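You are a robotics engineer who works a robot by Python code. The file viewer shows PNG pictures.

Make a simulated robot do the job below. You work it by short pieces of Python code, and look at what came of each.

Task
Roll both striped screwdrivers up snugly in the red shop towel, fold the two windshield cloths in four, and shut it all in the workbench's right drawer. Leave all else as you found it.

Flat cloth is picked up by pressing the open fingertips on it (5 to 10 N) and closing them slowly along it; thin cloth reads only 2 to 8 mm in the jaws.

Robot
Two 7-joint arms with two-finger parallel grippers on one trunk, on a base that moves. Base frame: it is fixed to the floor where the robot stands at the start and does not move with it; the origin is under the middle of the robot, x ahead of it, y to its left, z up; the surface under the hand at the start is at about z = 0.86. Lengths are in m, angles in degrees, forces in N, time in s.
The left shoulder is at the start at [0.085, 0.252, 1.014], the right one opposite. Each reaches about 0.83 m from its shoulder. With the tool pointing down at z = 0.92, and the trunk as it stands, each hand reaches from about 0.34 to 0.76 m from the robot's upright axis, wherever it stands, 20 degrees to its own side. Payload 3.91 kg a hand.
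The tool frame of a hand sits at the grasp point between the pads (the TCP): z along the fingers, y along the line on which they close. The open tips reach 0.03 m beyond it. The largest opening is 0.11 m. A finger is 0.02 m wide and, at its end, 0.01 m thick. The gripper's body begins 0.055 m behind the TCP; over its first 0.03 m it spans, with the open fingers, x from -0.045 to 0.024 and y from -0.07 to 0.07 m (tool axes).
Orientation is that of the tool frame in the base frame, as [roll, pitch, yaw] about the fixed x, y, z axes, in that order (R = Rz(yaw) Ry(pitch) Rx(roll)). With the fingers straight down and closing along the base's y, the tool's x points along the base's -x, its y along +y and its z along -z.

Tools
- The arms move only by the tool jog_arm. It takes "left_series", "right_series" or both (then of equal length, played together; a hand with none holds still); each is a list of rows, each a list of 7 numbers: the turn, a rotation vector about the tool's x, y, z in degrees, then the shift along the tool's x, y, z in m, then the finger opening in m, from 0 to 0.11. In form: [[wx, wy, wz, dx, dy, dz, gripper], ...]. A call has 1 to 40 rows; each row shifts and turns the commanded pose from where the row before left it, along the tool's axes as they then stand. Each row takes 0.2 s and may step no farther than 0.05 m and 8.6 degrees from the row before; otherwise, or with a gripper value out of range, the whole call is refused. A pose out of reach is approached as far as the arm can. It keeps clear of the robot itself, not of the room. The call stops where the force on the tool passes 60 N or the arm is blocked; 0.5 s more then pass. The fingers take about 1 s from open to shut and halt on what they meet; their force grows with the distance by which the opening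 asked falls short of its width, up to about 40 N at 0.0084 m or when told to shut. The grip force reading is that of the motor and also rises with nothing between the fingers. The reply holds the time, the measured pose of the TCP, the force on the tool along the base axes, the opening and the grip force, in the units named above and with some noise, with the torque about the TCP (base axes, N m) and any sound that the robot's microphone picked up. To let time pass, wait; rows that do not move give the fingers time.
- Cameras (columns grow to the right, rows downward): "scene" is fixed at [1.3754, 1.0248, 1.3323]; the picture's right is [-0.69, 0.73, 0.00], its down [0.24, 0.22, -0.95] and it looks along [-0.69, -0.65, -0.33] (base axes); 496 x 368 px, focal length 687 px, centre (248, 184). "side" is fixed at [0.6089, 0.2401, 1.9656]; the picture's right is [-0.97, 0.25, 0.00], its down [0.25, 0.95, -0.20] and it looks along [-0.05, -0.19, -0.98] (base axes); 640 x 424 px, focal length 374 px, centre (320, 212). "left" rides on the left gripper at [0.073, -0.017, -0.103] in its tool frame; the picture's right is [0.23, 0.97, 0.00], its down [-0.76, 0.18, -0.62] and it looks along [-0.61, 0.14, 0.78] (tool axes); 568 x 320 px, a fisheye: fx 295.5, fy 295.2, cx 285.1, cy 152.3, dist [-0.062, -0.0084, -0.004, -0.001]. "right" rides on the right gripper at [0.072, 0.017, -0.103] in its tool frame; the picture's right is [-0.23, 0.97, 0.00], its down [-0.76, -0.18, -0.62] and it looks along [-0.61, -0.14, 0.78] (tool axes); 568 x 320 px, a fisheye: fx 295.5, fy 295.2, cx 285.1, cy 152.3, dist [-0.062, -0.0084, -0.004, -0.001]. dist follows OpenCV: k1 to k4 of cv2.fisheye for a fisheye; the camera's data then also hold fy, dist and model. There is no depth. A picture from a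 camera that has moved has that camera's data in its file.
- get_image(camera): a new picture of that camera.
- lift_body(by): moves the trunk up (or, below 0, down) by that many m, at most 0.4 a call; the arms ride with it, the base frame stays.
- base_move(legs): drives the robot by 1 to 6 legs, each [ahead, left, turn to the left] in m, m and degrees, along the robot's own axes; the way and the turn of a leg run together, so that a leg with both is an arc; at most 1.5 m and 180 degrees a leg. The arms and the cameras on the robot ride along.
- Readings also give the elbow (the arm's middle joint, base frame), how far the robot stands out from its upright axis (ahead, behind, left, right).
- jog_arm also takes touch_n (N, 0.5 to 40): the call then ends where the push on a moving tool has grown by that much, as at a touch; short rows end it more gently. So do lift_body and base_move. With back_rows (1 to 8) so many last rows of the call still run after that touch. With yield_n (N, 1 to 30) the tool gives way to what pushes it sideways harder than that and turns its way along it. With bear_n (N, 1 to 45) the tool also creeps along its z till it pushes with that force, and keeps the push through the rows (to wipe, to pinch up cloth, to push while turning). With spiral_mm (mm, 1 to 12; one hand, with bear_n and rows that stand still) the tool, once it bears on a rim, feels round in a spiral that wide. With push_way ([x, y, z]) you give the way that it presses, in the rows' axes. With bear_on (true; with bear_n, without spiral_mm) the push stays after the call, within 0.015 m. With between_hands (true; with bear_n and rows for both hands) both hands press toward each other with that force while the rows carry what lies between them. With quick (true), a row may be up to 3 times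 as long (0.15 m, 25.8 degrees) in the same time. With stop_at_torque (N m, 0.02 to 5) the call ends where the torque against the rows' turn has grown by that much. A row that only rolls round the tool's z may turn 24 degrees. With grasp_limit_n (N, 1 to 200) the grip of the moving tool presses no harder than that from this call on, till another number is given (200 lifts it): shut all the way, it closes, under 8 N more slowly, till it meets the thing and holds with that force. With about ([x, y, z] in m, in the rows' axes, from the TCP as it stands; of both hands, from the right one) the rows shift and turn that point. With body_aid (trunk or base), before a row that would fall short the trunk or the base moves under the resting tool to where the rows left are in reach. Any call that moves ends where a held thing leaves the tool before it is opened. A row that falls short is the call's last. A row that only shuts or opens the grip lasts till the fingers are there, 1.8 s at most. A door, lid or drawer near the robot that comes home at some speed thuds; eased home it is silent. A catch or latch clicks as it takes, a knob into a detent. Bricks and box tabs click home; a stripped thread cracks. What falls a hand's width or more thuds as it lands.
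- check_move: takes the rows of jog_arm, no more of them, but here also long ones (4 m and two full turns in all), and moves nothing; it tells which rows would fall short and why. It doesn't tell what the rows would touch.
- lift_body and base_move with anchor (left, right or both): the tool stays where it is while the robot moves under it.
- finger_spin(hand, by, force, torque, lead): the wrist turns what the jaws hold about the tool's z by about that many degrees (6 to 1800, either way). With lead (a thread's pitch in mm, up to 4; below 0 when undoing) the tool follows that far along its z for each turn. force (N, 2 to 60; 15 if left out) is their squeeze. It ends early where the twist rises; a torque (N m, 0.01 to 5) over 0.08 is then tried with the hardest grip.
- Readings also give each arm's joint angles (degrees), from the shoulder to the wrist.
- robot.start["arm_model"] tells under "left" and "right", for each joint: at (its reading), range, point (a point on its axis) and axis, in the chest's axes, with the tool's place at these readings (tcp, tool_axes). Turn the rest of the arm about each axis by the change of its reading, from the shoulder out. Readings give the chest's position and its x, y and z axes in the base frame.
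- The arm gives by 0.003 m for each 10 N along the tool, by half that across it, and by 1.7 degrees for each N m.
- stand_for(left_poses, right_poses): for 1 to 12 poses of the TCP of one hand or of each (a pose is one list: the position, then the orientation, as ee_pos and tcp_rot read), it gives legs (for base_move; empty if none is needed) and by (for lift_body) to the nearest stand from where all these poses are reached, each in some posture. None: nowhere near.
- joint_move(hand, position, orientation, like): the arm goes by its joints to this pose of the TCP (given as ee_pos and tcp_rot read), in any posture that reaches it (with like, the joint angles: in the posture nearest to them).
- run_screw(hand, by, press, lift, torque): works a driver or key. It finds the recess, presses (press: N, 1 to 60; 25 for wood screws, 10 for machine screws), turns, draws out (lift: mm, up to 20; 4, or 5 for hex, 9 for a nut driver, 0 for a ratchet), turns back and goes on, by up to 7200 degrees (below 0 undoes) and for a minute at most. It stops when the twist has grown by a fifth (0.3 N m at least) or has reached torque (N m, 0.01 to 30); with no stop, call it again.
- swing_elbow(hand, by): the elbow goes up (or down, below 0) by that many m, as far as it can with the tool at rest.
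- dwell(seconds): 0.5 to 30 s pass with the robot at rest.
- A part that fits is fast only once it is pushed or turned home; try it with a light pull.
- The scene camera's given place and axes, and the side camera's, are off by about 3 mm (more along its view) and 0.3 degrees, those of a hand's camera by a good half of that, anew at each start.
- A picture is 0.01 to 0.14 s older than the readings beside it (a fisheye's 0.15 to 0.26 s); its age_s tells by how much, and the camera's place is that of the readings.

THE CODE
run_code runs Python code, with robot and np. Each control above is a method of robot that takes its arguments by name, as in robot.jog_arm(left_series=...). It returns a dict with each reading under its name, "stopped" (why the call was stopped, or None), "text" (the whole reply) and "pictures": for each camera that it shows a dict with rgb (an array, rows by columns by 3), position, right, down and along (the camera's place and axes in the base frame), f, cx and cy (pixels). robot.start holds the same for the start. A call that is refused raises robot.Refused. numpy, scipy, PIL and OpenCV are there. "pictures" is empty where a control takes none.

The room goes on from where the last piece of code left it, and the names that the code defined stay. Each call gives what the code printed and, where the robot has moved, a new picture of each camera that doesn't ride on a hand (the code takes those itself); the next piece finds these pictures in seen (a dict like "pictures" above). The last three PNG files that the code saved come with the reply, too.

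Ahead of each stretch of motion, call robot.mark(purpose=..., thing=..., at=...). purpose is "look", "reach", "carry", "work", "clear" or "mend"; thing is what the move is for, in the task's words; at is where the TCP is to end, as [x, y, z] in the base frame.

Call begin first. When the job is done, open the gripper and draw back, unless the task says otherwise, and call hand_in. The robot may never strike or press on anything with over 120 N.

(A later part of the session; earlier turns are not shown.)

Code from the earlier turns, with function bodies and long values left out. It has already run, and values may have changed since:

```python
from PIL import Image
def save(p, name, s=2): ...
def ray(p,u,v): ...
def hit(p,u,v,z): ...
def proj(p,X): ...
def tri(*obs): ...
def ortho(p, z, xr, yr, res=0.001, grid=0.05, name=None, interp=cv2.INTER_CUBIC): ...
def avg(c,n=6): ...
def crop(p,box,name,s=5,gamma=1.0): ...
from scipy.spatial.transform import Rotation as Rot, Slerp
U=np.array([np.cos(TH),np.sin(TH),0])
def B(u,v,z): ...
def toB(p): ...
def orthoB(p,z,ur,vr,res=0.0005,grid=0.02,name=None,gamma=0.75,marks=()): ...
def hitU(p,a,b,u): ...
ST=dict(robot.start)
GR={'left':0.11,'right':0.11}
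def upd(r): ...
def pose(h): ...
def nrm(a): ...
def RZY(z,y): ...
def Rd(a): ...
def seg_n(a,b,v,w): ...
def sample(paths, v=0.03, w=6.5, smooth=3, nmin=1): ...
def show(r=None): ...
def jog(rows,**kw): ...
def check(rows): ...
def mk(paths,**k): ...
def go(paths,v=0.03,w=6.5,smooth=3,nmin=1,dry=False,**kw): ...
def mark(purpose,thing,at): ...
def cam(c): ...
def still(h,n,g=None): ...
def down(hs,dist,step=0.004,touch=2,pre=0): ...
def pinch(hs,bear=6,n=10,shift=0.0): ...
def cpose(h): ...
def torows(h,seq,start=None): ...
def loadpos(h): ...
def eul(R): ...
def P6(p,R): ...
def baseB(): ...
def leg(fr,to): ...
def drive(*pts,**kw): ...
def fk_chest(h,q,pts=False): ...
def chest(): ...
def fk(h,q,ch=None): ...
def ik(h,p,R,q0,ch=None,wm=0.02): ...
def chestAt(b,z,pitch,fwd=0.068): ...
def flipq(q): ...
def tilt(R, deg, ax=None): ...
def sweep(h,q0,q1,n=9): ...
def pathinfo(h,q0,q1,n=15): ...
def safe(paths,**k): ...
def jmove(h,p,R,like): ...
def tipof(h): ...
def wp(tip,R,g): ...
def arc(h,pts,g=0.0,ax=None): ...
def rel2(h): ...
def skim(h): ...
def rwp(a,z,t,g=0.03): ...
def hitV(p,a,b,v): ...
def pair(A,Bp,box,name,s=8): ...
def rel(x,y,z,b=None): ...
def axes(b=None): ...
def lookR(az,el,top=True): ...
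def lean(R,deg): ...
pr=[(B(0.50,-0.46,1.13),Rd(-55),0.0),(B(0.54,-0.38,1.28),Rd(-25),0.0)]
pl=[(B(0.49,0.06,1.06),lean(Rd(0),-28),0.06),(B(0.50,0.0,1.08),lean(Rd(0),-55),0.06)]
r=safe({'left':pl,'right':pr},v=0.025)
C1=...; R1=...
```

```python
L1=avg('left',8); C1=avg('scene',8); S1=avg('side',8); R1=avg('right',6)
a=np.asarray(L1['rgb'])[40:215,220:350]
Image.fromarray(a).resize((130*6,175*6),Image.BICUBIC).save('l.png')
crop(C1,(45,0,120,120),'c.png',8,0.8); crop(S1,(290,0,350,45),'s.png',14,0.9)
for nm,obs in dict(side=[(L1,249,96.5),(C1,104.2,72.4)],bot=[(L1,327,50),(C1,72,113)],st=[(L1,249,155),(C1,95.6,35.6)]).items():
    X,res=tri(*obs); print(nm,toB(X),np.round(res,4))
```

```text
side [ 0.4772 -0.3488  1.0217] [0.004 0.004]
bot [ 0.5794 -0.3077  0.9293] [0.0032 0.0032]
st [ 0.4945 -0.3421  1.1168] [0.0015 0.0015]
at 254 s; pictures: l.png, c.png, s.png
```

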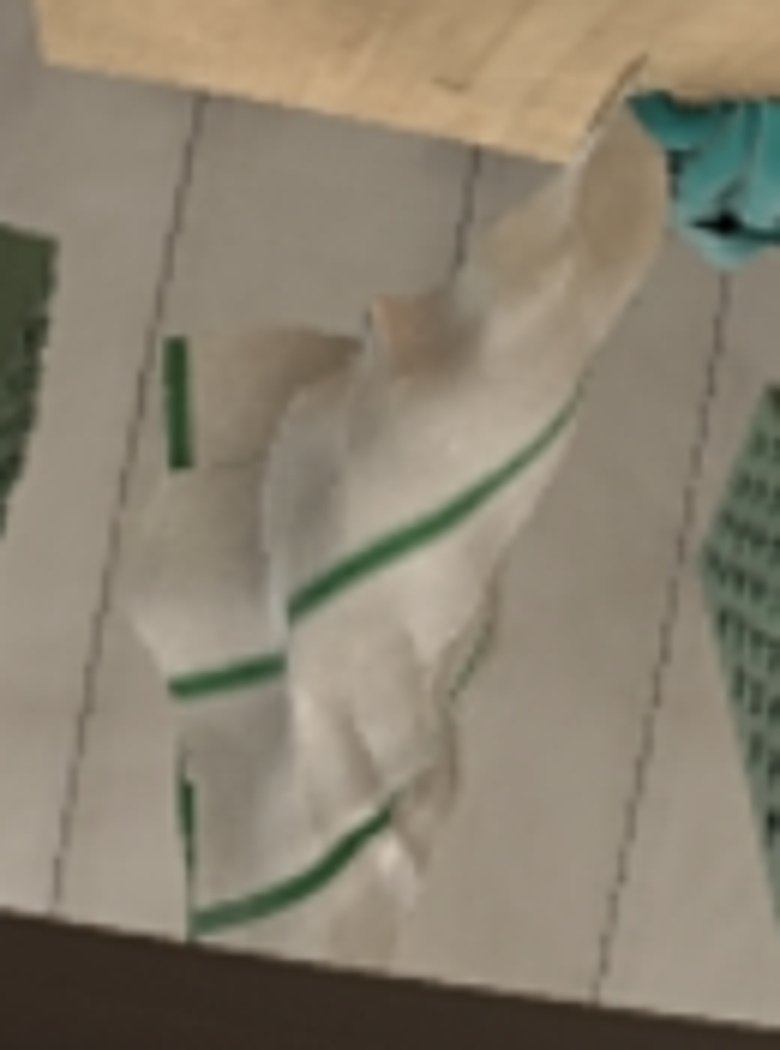

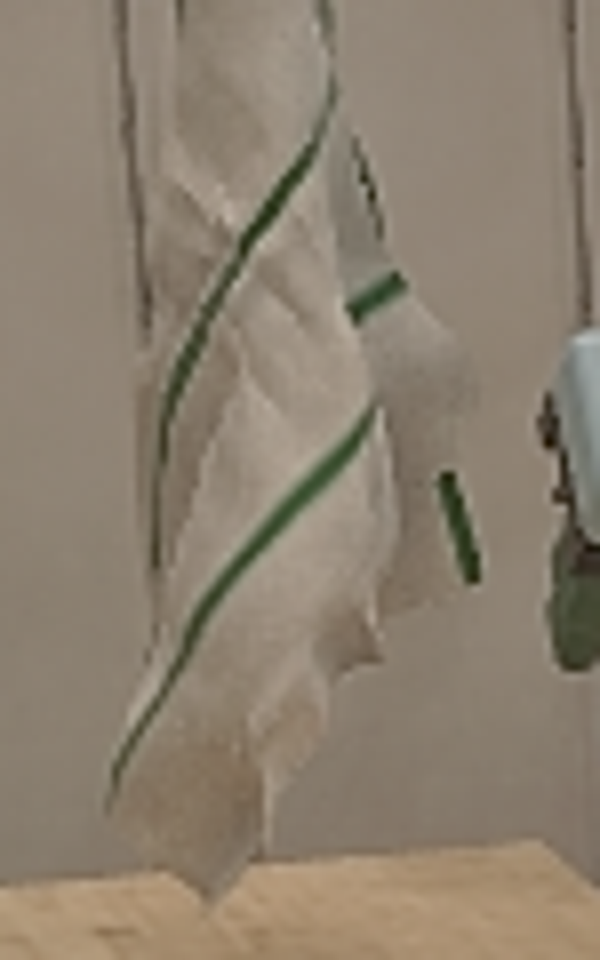

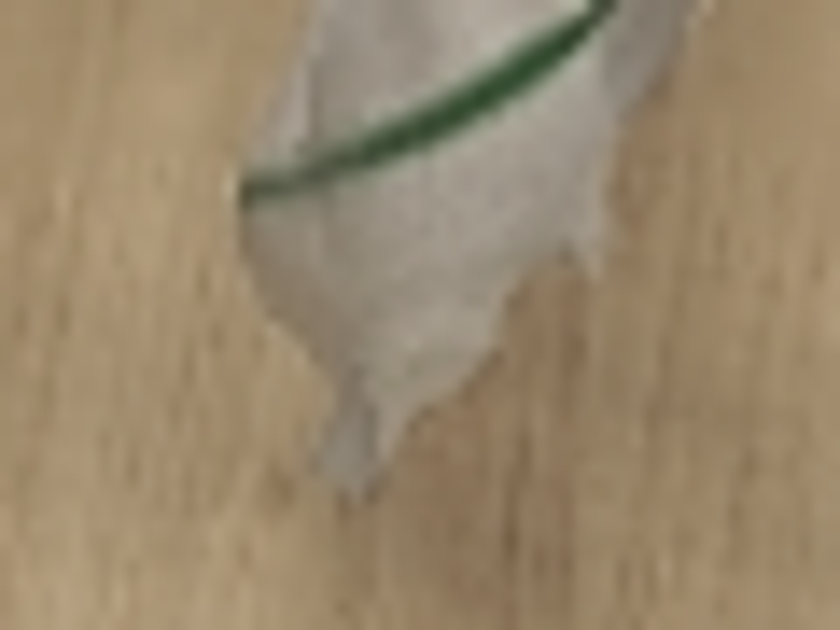

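```python
Lh1,Ch1,Sh1=L1,C1,S1; Ph1=pose('right')
mark('reach','white windshield cloth, second corner',B(0.52,-0.12,1.08))
r=safe({'left':[(B(0.52,-0.12,1.08),lean(Rd(0),-55),0.06)],'right':[(B(0.54,-0.36,1.28),Rd(-80),0.0)]},v=0.014,w=5,smooth=4)
```

```text
left B [ 0.5204 -0.12    1.0795] z [-0.   -0.82 -0.57] y [ 1.  0. -0.] F [-0.   0.1  0.1] op 0.0597 gf 0.1 q [110.4, 56.3, -102.8, 116.9, 128.2, -35.6, -49.9]
right B [ 0.54   -0.36    1.2793] z [ 0. -0. -1.] y [ 0.17 -0.98  0.  ] F [0.  0.2 0.1] op 0.0026 gf 39.9 q [141.6, 27.5, -99.1, 87.8, -58.5, 99.3, 47.5]
t 257.6 base B [ 0.0922 -0.2047] head -2.8 chest [ 0.1044 -0.2076  1.2305] stopped None
at 258 s; pictures: scene, side
```

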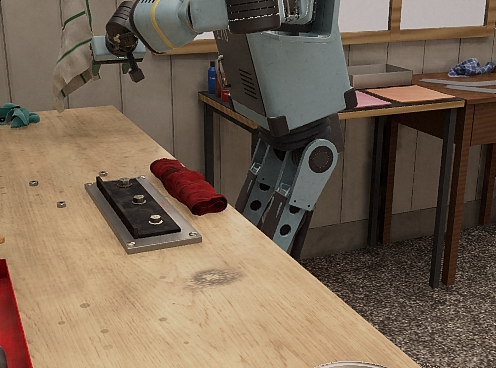

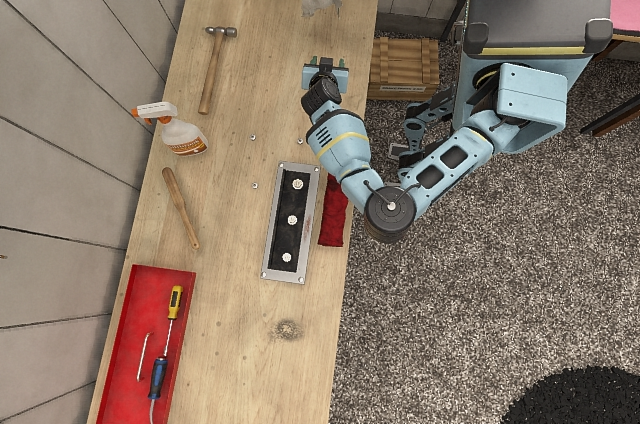

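```python
L1=avg('left',8); C1=avg('scene',8); S1=avg('side',8); R1=avg('right',6)
crop(L1,(170,0,400,220),'l.png',4.5)
crop(C1,(45,0,130,120),'c.png',8,0.8); crop(S1,(290,0,350,45),'s.png',14,0.9)
```

```text
at 258 s; pictures: l.png, c.png, s.png
```

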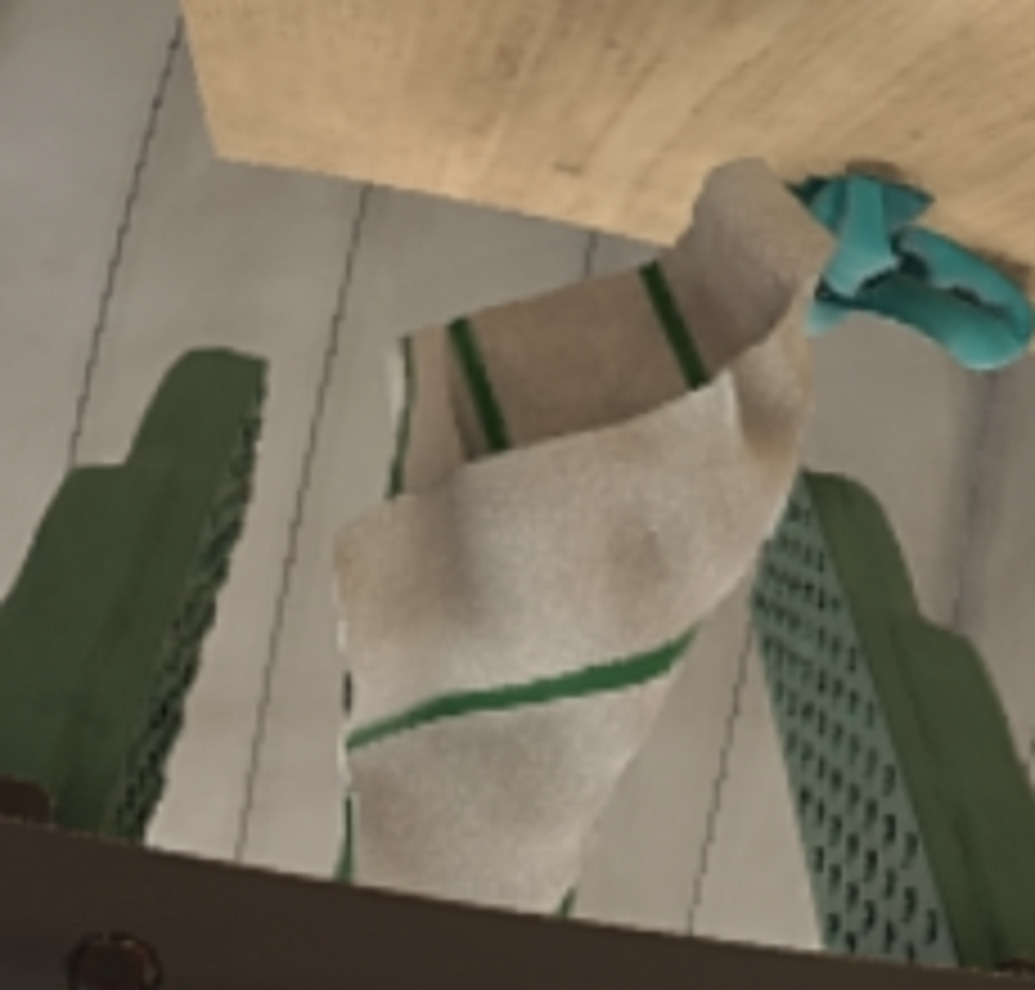

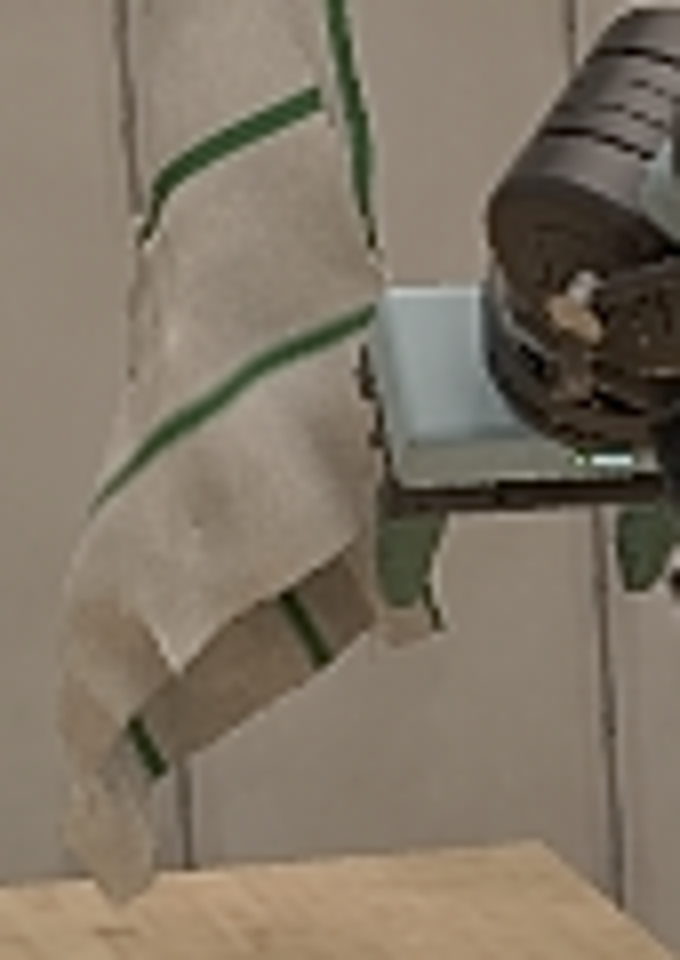

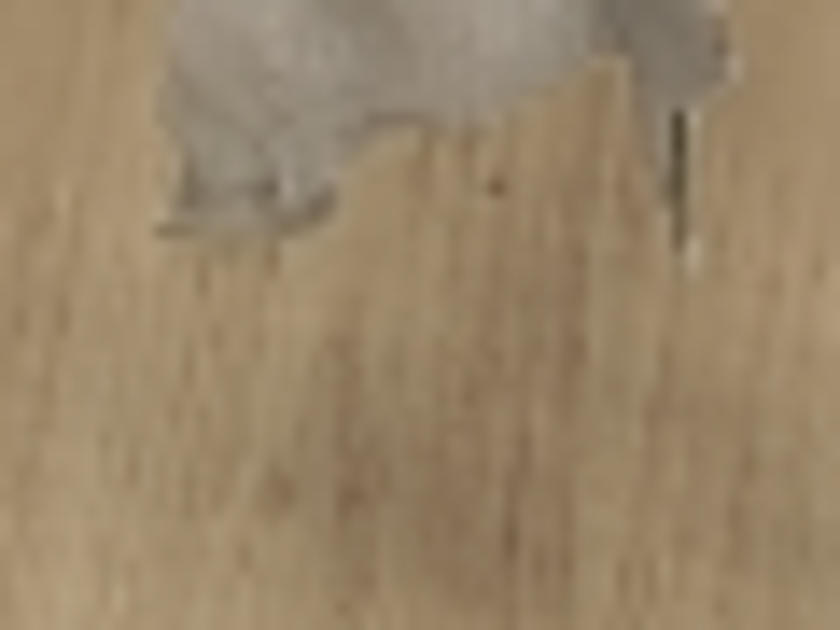

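```python
Lh2,Ch2,Sh2=L1,C1,S1; Ph2=pose('right')
def lc(x,y): return (L1,170+x/4.5-0.39,y/4.5-0.39)
def cc(x,y): return (C1,45+x/8-0.44,y/8-0.44)
def sc(x,y): return (S1,290+x/14-0.46,y/14-0.46)
T=tipof('right')
for nm,obs in dict(K1=[lc(335,535),sc(735,70)],K3=[lc(405,340),cc(440,628),sc(682,250)],kink=[lc(725,373),cc(178,675)],bot=[lc(750,158),cc(120,905),sc(165,232)],s2=[lc(349,742),cc(376,312)],s2b=[lc(695,640),cc(95,505)],r1=[lc(458,322),cc(325,662)],r2=[lc(650,265),cc(160,775)],e=[lc(455,470),sc(610,60)]).items():
    X,res=tri(*obs); print(nm,toB(X),np.round(res,4),'dist',round(np.linalg.norm(X-T),3))
save(R1,'r.png',2); crop(L1,(220,50,310,200),'l.png',7)
```

```text
K1 [ 0.5052 -0.3116  1.0693] [0.0074 0.0074] dist 0.19
K3 [ 0.5087 -0.3093  1.0165] [0.0049 0.0099 0.0123] dist 0.24
kink [ 0.5846 -0.3136  1.0054] [0.0039 0.0039] dist 0.252
bot [ 0.6133 -0.3777  0.9203] [0.0153 0.0154 0.0289] dist 0.337
s2 [ 0.512  -0.3074  1.1147] [0.0025 0.0025] dist 0.147
s2b [ 0.5987 -0.3318  1.0657] [0.012 0.012] dist 0.195
r1 [ 0.5201 -0.4024  0.9891] [0.0036 0.0036] dist 0.264
r2 [ 0.5775 -0.4101  0.9539] [0.0039 0.0039] dist 0.302
e [ 0.5316 -0.3311  1.0462] [0.0073 0.0073] dist 0.205
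at 258 s; pictures: r.png, l.png
```

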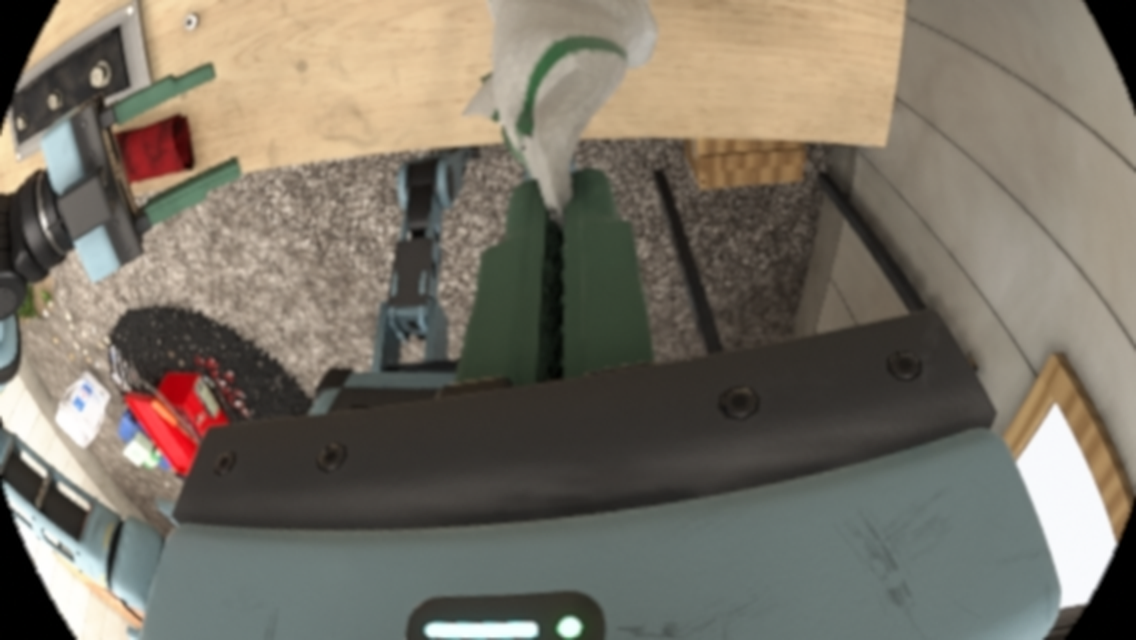

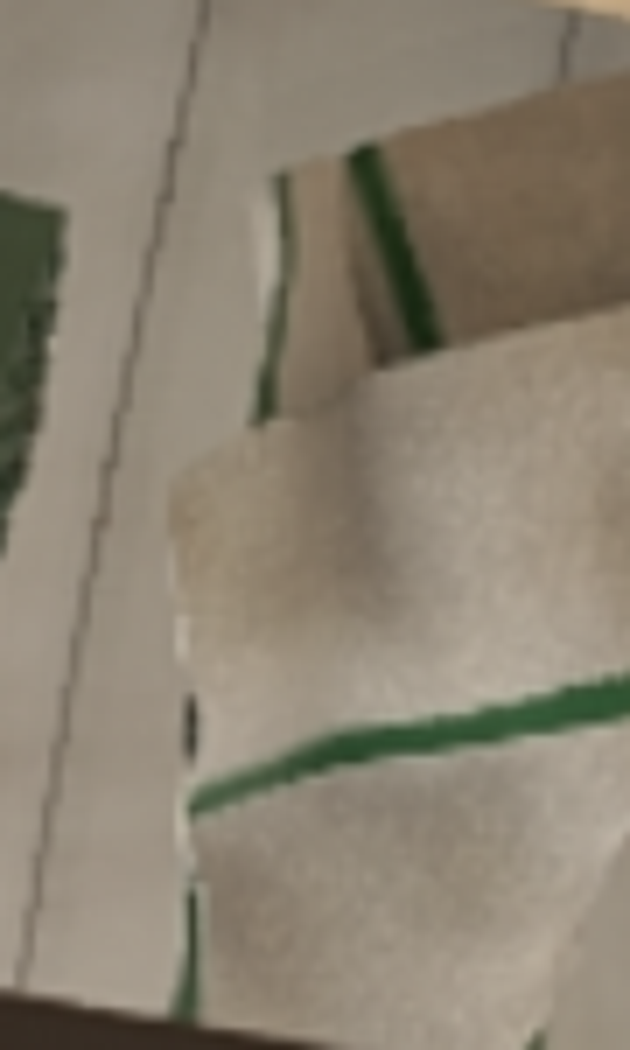

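```python
for nm,X in dict(K1=B(0.505,-0.3116,1.069),K3=B(0.5087,-0.3093,1.0165)).items(): print(nm,proj(R1,X))
crop(R1,(215,15,285,100),'r.png',11)
for c_,px in [('L',lc(405,340)),('C',cc(440,628)),('S',sc(682,250))]:
    print(c_,[toB(hitV(px[0],px[1],px[2],v)).round(4) for v in(-0.30,-0.32,-0.34)])
for px in [(232.5,56),(242.5,39)]:
    print('R',[toB(hit(R1,*px,z)).round(4) for z in(1.02,1.07)])
# the left finger tips as the fixed cameras see them
pL,RL=pose('left')
for s in(-1,1):
    t=pL+RL.apply([0,s*0.035,0.03]); print(toB(t),'scene',(proj(C1,t)-[45,0]+0.44)*8,'side',proj(S1,t))
crop(S1,(300,40,360,100),'s.png',12)
```

```text
K1 [244.4267  57.542 ]
K3 [247.4362  41.5599]
L [array([ 0.5805, -0.0886,  1.0213]), array([ 0.5881, -0.1071,  1.0175]), array([ 0.5958, -0.1256,  1.0137])]
C [array([ 0.5781, -0.0895,  1.0126]), array([ 0.5815, -0.1097,  1.0089]), array([ 0.585 , -0.1299,  1.0053])]
S [array([ 0.5945, -0.0829,  1.033 ]), array([ 0.6032, -0.101 ,  1.0081]), array([ 0.6118, -0.1191,  0.9833])]
R [array([ 0.4915, -0.2882,  1.02  ]), array([ 0.5086, -0.2985,  1.07  ])]
R [array([ 0.5139, -0.3039,  1.02  ]), array([ 0.5278, -0.312 ,  1.07  ])]
[ 0.4854 -0.1447  1.0625] scene [605.2827 542.1852] side [344.6504  61.572 ]
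[ 0.5554 -0.1447  1.0623] scene [369.8386 559.4373] side [318.7259  58.579 ]
at 258 s; pictures: r.png, s.png
```

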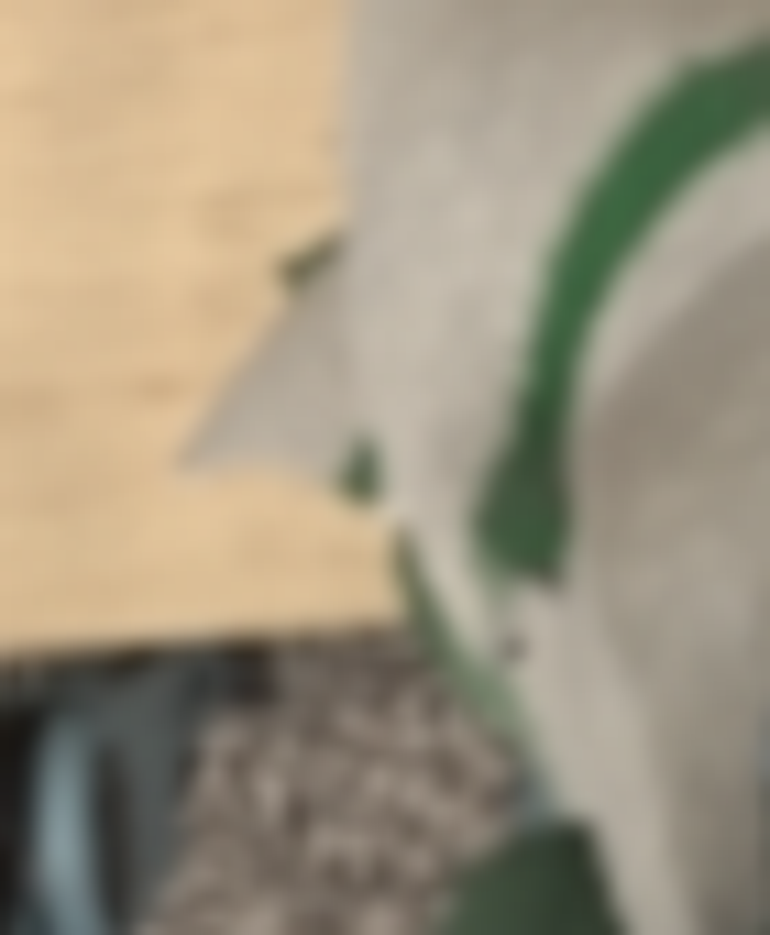

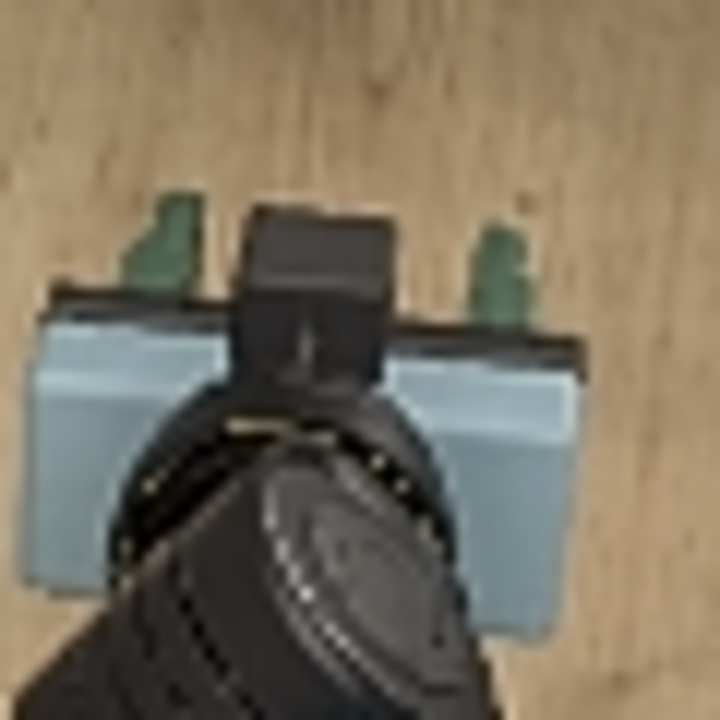

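```python
for nm,obs in dict(K3=[lc(405,338),(R1,240,39.5)],K1=[lc(335,533),(R1,230.5,57.3)],s2=[lc(349,742),(R1,247,58)]).items():
    X,res=tri(*obs); print(nm,toB(X),np.round(res,4),'dist',round(np.linalg.norm(X-T),3))
for l_ in(-55,-65,-75):
    print(l_); go({'left':[(B(0.512,-0.295,1.03),lean(Rd(0),l_),0.04)]},dry=True)
```

```text
K3 [ 0.5089 -0.3006  1.0195] [0.0043 0.0043] dist 0.239
K1 [ 0.5019 -0.2952  1.0676] [0.0042 0.0042] dist 0.197
s2 [ 0.5154 -0.3214  1.1164] [0.0052 0.0052] dist 0.141
-55
9 rows; every row is in reach
-65
9 rows; every row is in reach
-75
9 rows; every row is in reach
at 258 s; pictures: scene, side
```

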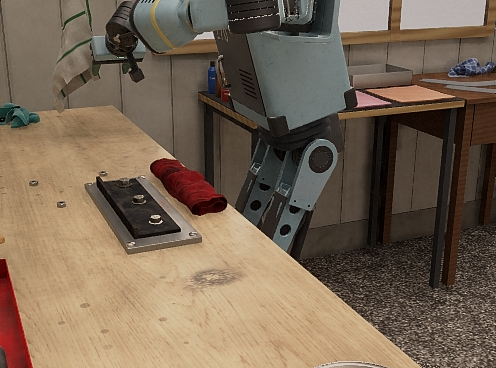

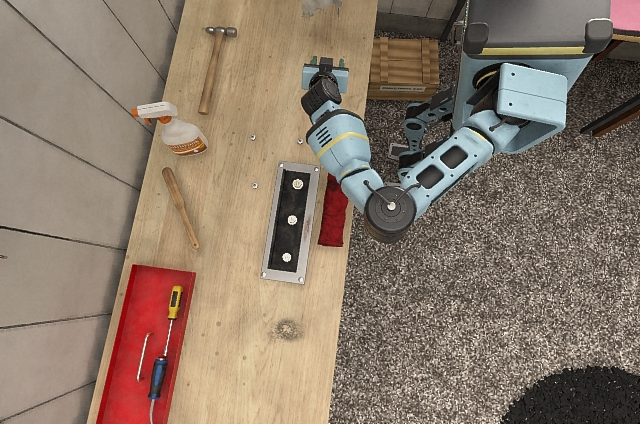

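```python
RLg=lean(Rd(0),-72); dz=RLg.apply([0,0,1])
tipg=B(0.506,-0.321,1.0255)
mark('reach','white windshield cloth, second corner',tipg-0.03*dz)
r=safe({'left':[wp(tipg-0.09*dz,RLg,0.045),wp(tipg-0.045*dz,RLg,0.04)]},v=0.02)
L1=avg('left',6); R1=avg('right',4); save(L1,'l.png',2); crop(R1,(150,0,330,130),'r.png',6)
```

```text
left B [ 0.5063 -0.2491  1.0489] z [ 0.   -0.95 -0.31] y [ 1.  0. -0.] F [0.3 0.6 0.6] op 0.0389 gf 0.0 q [95.1, 39.7, -98.5, 113.1, 131.8, -13.6, -58.1]
right B [ 0.54   -0.3598  1.2793] z [ 0. -0. -1.] y [ 0.18 -0.98  0.  ] F [0.  0.2 0.2] op 0.0026 gf 39.6 q [141.7, 27.5, -99.1, 87.8, -58.5, 99.3, 47.4]
t 260.0 base B [ 0.0922 -0.2047] head -2.8 chest [ 0.1046 -0.2074  1.2302] stopped None
at 260 s; pictures: scene, side, l.png, r.png
```

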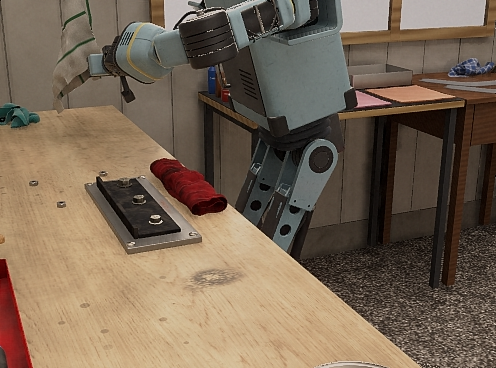

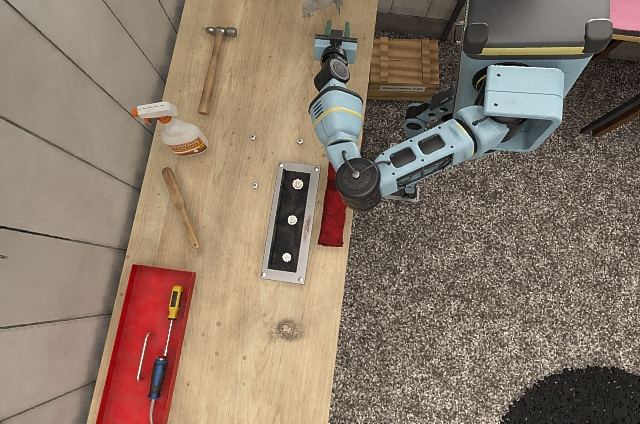

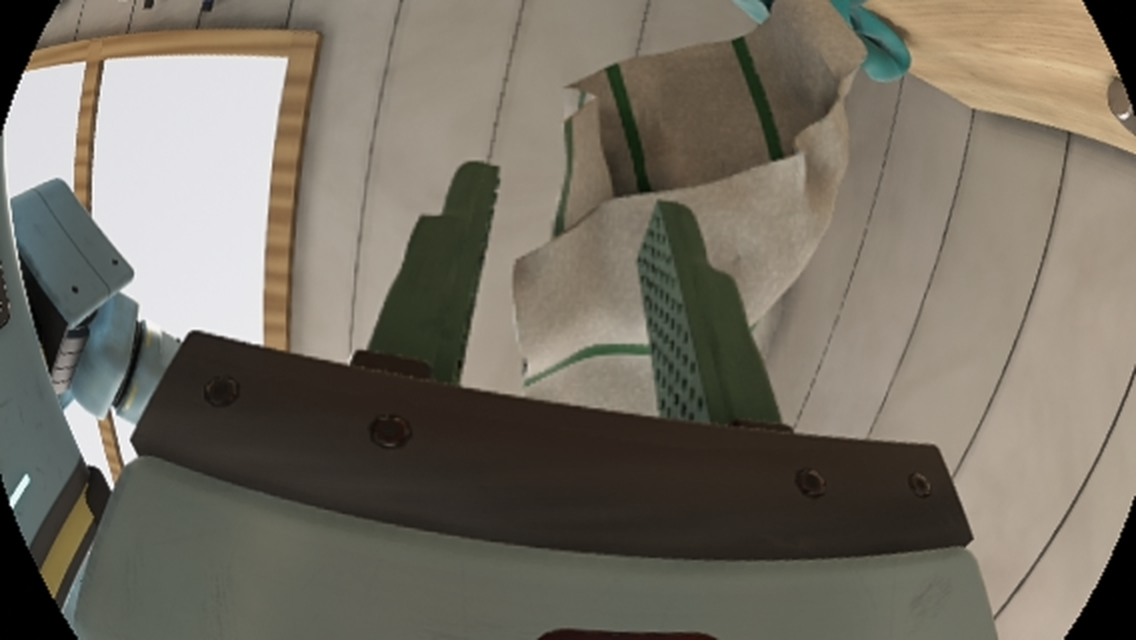

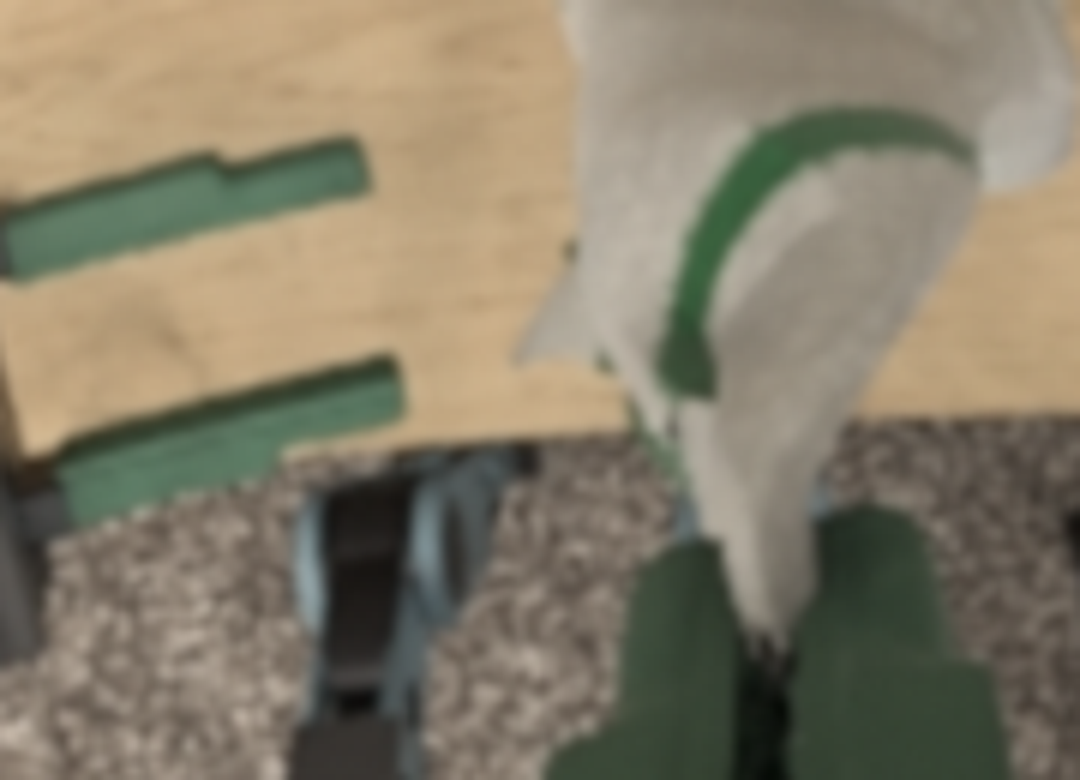

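```python
crop(L1,(255,20,335,130),'l.png',9)
o1=(Lh2,170+405/4.5-0.39,338/4.5-0.39); o2=(L1,291.3,45.8); o3=(R1,150+565/6-0.42,248/6-0.42)
for obs in([o1,o2],[o2,o3],[o1,o2,o3]):
    X,res=tri(*obs); print(toB(X),np.round(res,4))
X,res=tri((Lh2,170+335/4.5-0.39,533/4.5-0.39),(L1,257.5,131)); print('K1',toB(X),res)
X,res=tri((Lh2,170+458/4.5-0.39,322/4.5-0.39),(L1,306,33)); print('r1',toB(X),res)
pL,RL=pose('left')
for s in(-1,1):
    for x in(-0.01,0.01):
        t=pL+RL.apply([x,s*0.0195,0.03]); print(toB(t),'right crop',(proj(R1,t)-[150,0]+0.42)*6)
```

```text
[ 0.5071 -0.3531  1.0095] [0.0023 0.0023]
[ 0.5061 -0.3036  1.009 ] [0.0017 0.0017]
[ 0.5062 -0.3054  1.0142] [0.0057 0.005  0.0032]
K1 [ 0.4969 -0.3157  1.0684] [np.float64(0.0007750496766155589), np.float64(0.0007750496766155269)]
r1 [ 0.5214 -0.3914  0.9941] [np.float64(0.0016426009228824201), np.float64(0.0016426009228823833)]
[ 0.487  -0.2808  1.0491] right crop [441.8832 409.1131]
[ 0.4869 -0.2745  1.0301] right crop [430.3233 379.3583]
[ 0.526  -0.2806  1.0491] right crop [415.3299 232.1364]
[ 0.5259 -0.2744  1.0301] right crop [405.1538 210.8684]
at 260 s; pictures: l.png
```

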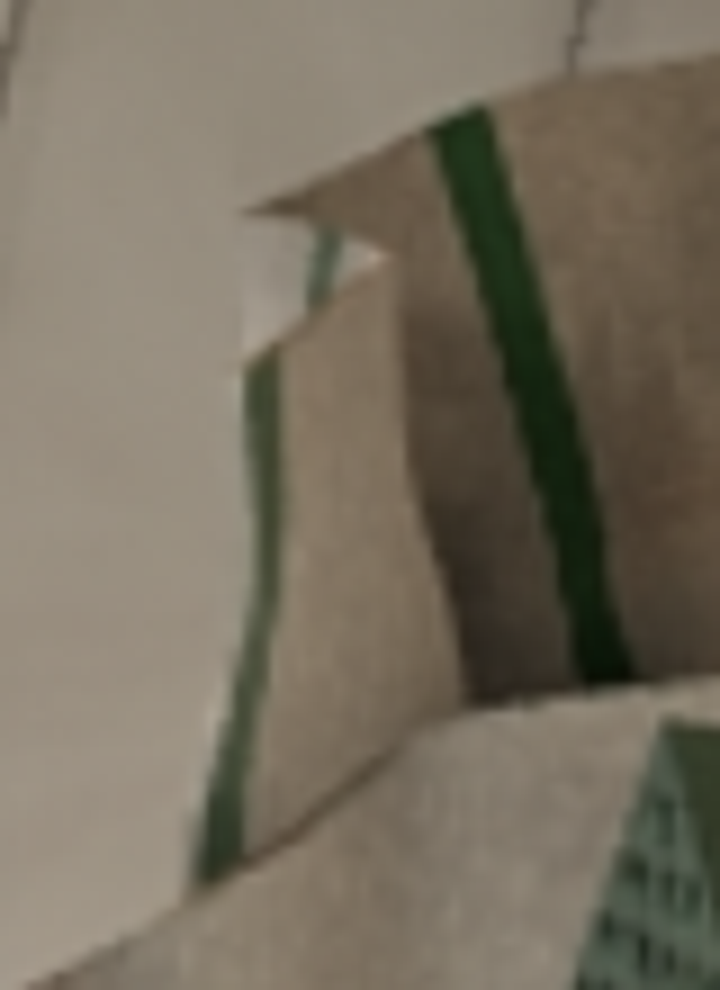

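```python
def l3(x,y): return (L1,255+x/9-0.44,20+y/9-0.44)
def l2(x,y): return (Lh2,220+x/7-0.43,50+y/7-0.43)
for nm,obs in dict(K3=[l2(278,175),l3(250,365)],K3r=[l3(250,365),o3],fold1=[l2(345,158),l3(388,258)],r1=[l2(362,150),l3(458,115)],K1=[l2(168,485),(L1,257,131)],s2=[l2(192,808),(L1,262.5,192)]).items():
    X,res=tri(*obs); print(nm,toB(X),np.round(res,4),'dist',round(np.linalg.norm(X-T),3))
C1=avg('scene',6); crop(C1,(45,0,130,120),'c.png',8,0.8)
for px in [(150+688/6,395/6),(150+605/6,365/6)]:
    for q in [(85,11.5),(92,39)]:
        X,res=tri((R1,*px),(Ch2,*q)); print(px,q,toB(X),np.round(res,4),round(np.linalg.norm(X-T),3))
crop(L1,(240,0,450,215),'l.png',5)
```

```text
K3 [ 0.5031 -0.3113  1.019 ] [0.0014 0.0014] dist 0.238
K3r [ 0.5057 -0.305   1.0179] [0.0045 0.0045] dist 0.24
fold1 [ 0.5137 -0.3371  1.009 ] [0.0014 0.0014] dist 0.243
r1 [ 0.5213 -0.3943  0.9934] [0.0015 0.0015] dist 0.259
K1 [ 0.4966 -0.3183  1.0692] [0.0007 0.0007] dist 0.19
s2 [ 0.51   -0.3291  1.1198] [0.0006 0.0006] dist 0.137
(264.6666666666667, 65.83333333333333) (85, 11.5) [ 0.5256 -0.3418  1.1745] [0.0079 0.0079] 0.078
(264.6666666666667, 65.83333333333333) (92, 39) [ 0.5072 -0.337   1.1079] [0.0007 0.0007] 0.147
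(250.83333333333331, 60.833333333333336) (85, 11.5) [ 0.5292 -0.3314  1.175 ] [0.0093 0.0093] 0.08
(250.83333333333331, 60.833333333333336) (92, 39) [ 0.512  -0.3235  1.1089] [0.0027 0.0027] 0.148
at 260 s; pictures: c.png, l.png
```

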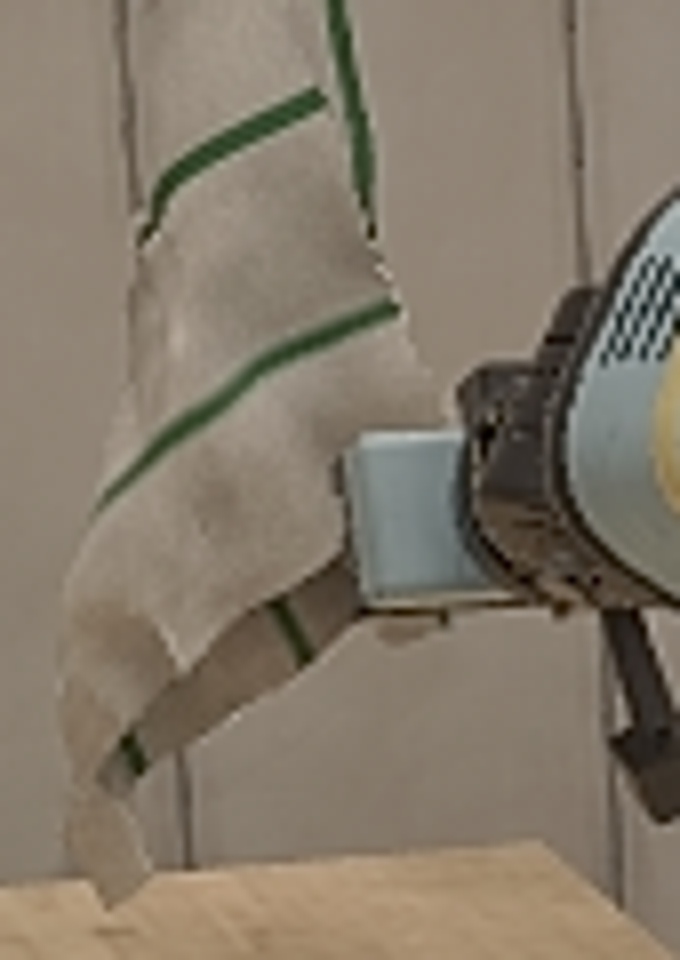

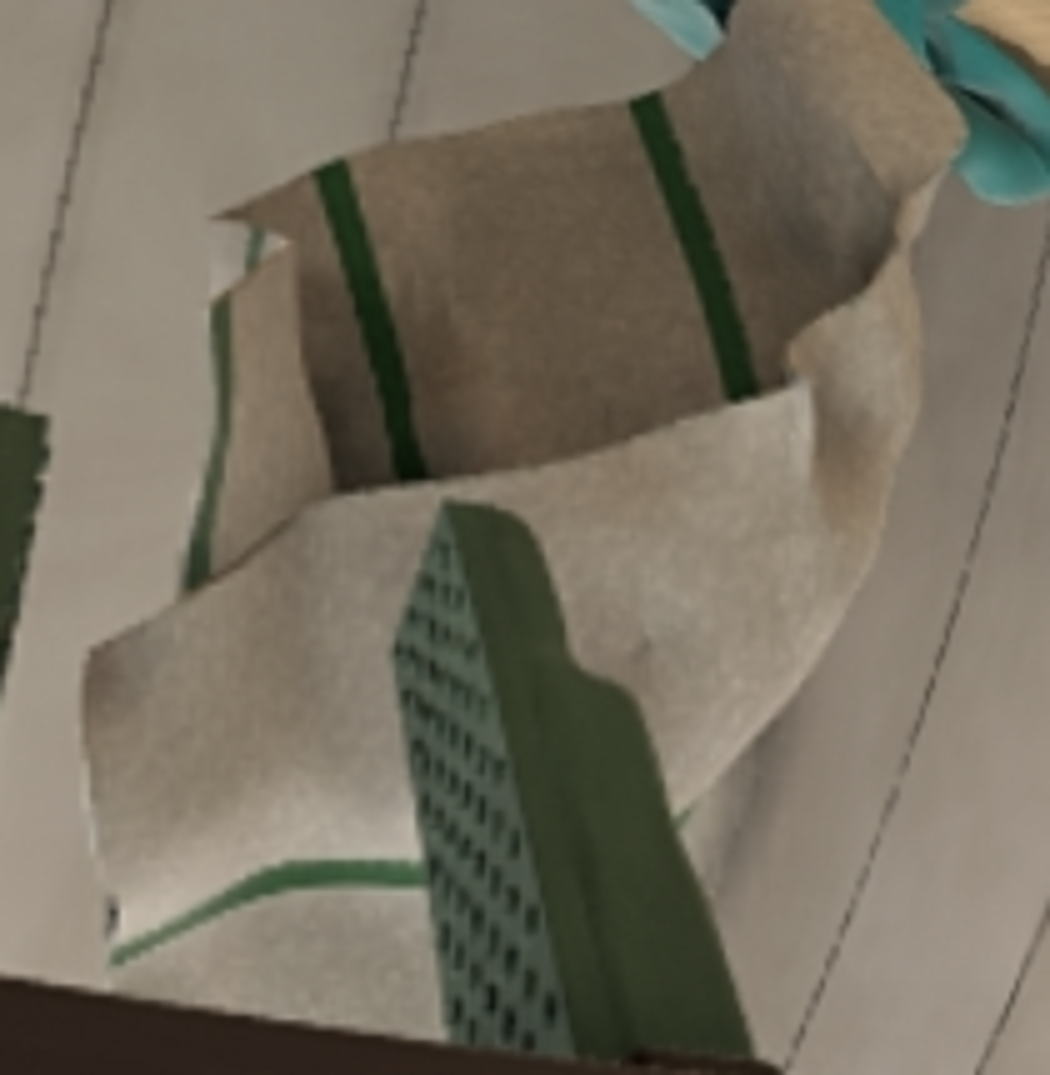

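```python
tipg=B(0.506,-0.331,1.023)
r=safe({'left':[wp(tipg-0.03*dz,RLg,0.034),wp(tipg,RLg,0.032)]},v=0.012,smooth=2)
L1=avg('left',4); crop(L1,(180,0,420,220),'l.png',4)
```

```text
left B [ 0.5056 -0.3022  1.0323] z [-0.   -0.95 -0.31] y [ 1. -0. -0.] F [0.1 0.1 0.2] op 0.033 gf 0.0 q [95.4, 30.1, -101.4, 107.7, 129.0, -8.8, -54.4]
right B [ 0.54   -0.3598  1.2794] z [ 0. -0. -1.] y [ 0.18 -0.98  0.  ] F [0.1 0.4 0.1] op 0.0026 gf 40.0 q [141.7, 27.5, -99.1, 87.8, -58.5, 99.3, 47.4]
t 261.7 base B [ 0.0922 -0.2047] head -2.8 chest [ 0.1045 -0.2075  1.2302] stopped None
at 262 s; pictures: scene, side, l.png
```

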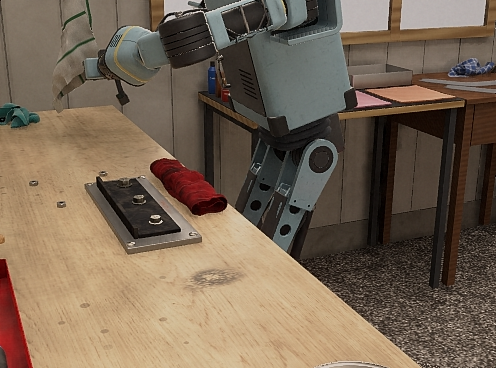

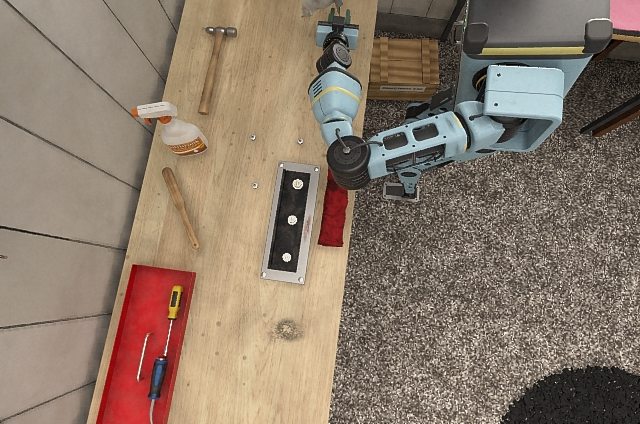

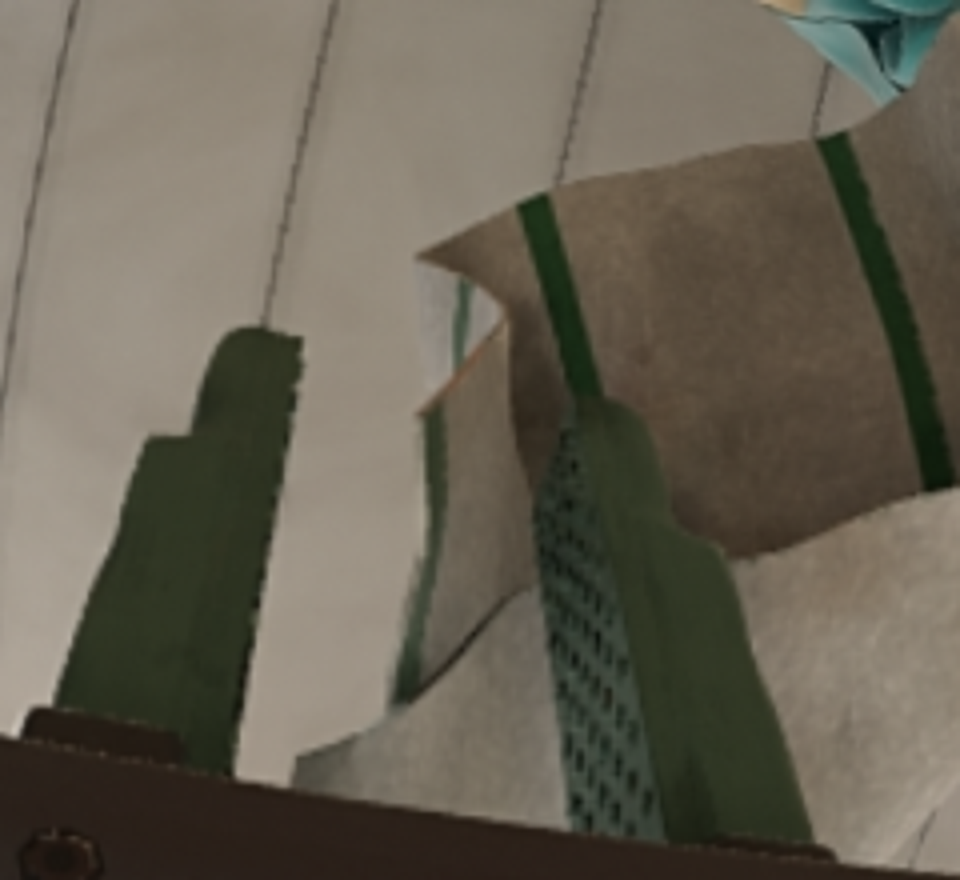

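```python
X,res=tri(l2(278,175),(L1,180+425/4-0.38,412/4-0.38)); pL,RL=pose('left')
print(toB(X),res,'in tool',RL.inv().apply(X-pL))
X,res=tri(l2(345,158),(L1,180+505/4-0.38,315/4-0.38)); print(toB(X),res,'in tool',RL.inv().apply(X-pL))
R1=avg('right',4); crop(R1,(150,0,330,130),'r.png',6)
```

```text
[ 0.5035 -0.3108  1.0189] [np.float64(0.0009098983469902954), np.float64(0.0009098983469903567)] in tool [ 0.0101 -0.0021  0.0124]
[ 0.5142 -0.3388  1.0084] [np.float64(0.0009019305461535837), np.float64(0.0009019305461536006)] in tool [0.0113 0.0087 0.0422]
at 262 s; pictures: r.png
```

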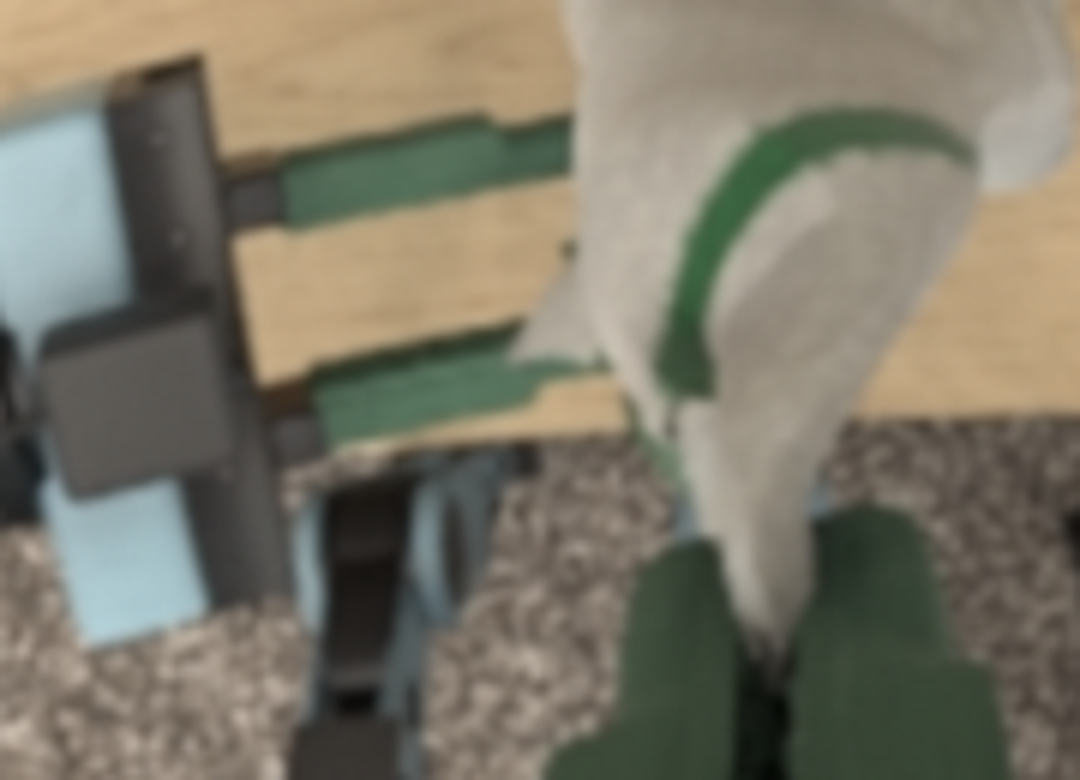

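```python
mark('work','white windshield cloth (spread it between the hands)',B(0.49,-0.19,1.21))
pl=[wp(B(0.44,-0.275,1.07),lean(Rd(-15),-55),0.0),wp(B(0.445,-0.205,1.14),lean(Rd(-15),-28),0.0),wp(B(0.49,-0.185,1.18),lean(Rd(0),-8),0.0)]
pr=[wp(B(0.565,-0.38,1.22),lean(Rd(-100),8),0.0),wp(B(0.545,-0.40,1.19),lean(Rd(-115),20),0.0),wp(B(0.49,-0.413,1.18),lean(Rd(-110),25),0.0)]
for a,b in zip(pl,pr): print(np.linalg.norm((a[0]+0.03*a[1].apply([0,0,1]))-(b[0]+0.03*b[1].apply([0,0,1]))))
GR['left']=0.0
t=check(mk({'left':pl,'right':pr},v=0.018,w=5)); print(t)
if 'every row is in reach' in t:
    r=jog({'left':still('left',1,0.0)}); print(ST['left_opening'])
    r=safe({'left':pl,'right':pr},v=0.018,w=5)
else: GR['left']=0.032
```

```text
0.2216979927739535
0.2247776679298903
0.22800000000000004
every row is in reach
0.002
left B [ 0.4892 -0.1807  1.2094] z [ 0.   -0.14 -0.99] y [ 1. -0.  0.] F [-0.1 -0.5  0.2] op 0.002 gf 39.9 q [149.7, 22.0, -112.8, 104.6, 131.4, -70.9, -17.9]
right B [ 0.4898 -0.4259  1.2069] z [ 0.    0.42 -0.91] y [-0.34 -0.85 -0.4 ] F [0.1 1.  0.7] op 0.0026 gf 40.4 q [136.0, 56.1, -100.7, 111.4, -53.7, 77.9, 72.0]
t 267.5 base B [ 0.0922 -0.2047] head -2.8 chest [ 0.1044 -0.2076  1.2305] stopped None
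at 268 s; pictures: scene, side
```

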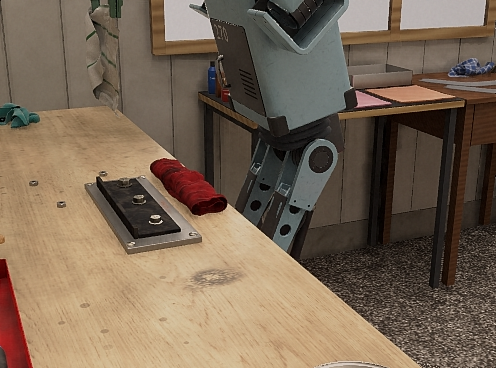

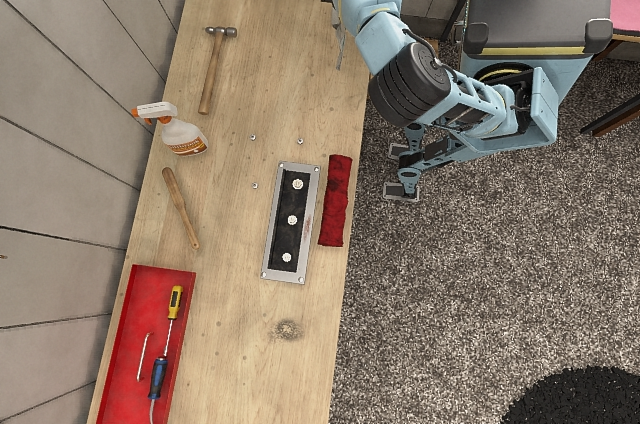

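```python
L1=avg('left',6); R1=avg('right',6); C1=avg('scene',6); S1=avg('side',4)
save(L1,'l.png',2); save(R1,'r.png',2); crop(C1,(60,0,150,130),'c.png',8,0.8)
```

```text
at 268 s; pictures: l.png, r.png, c.png
```

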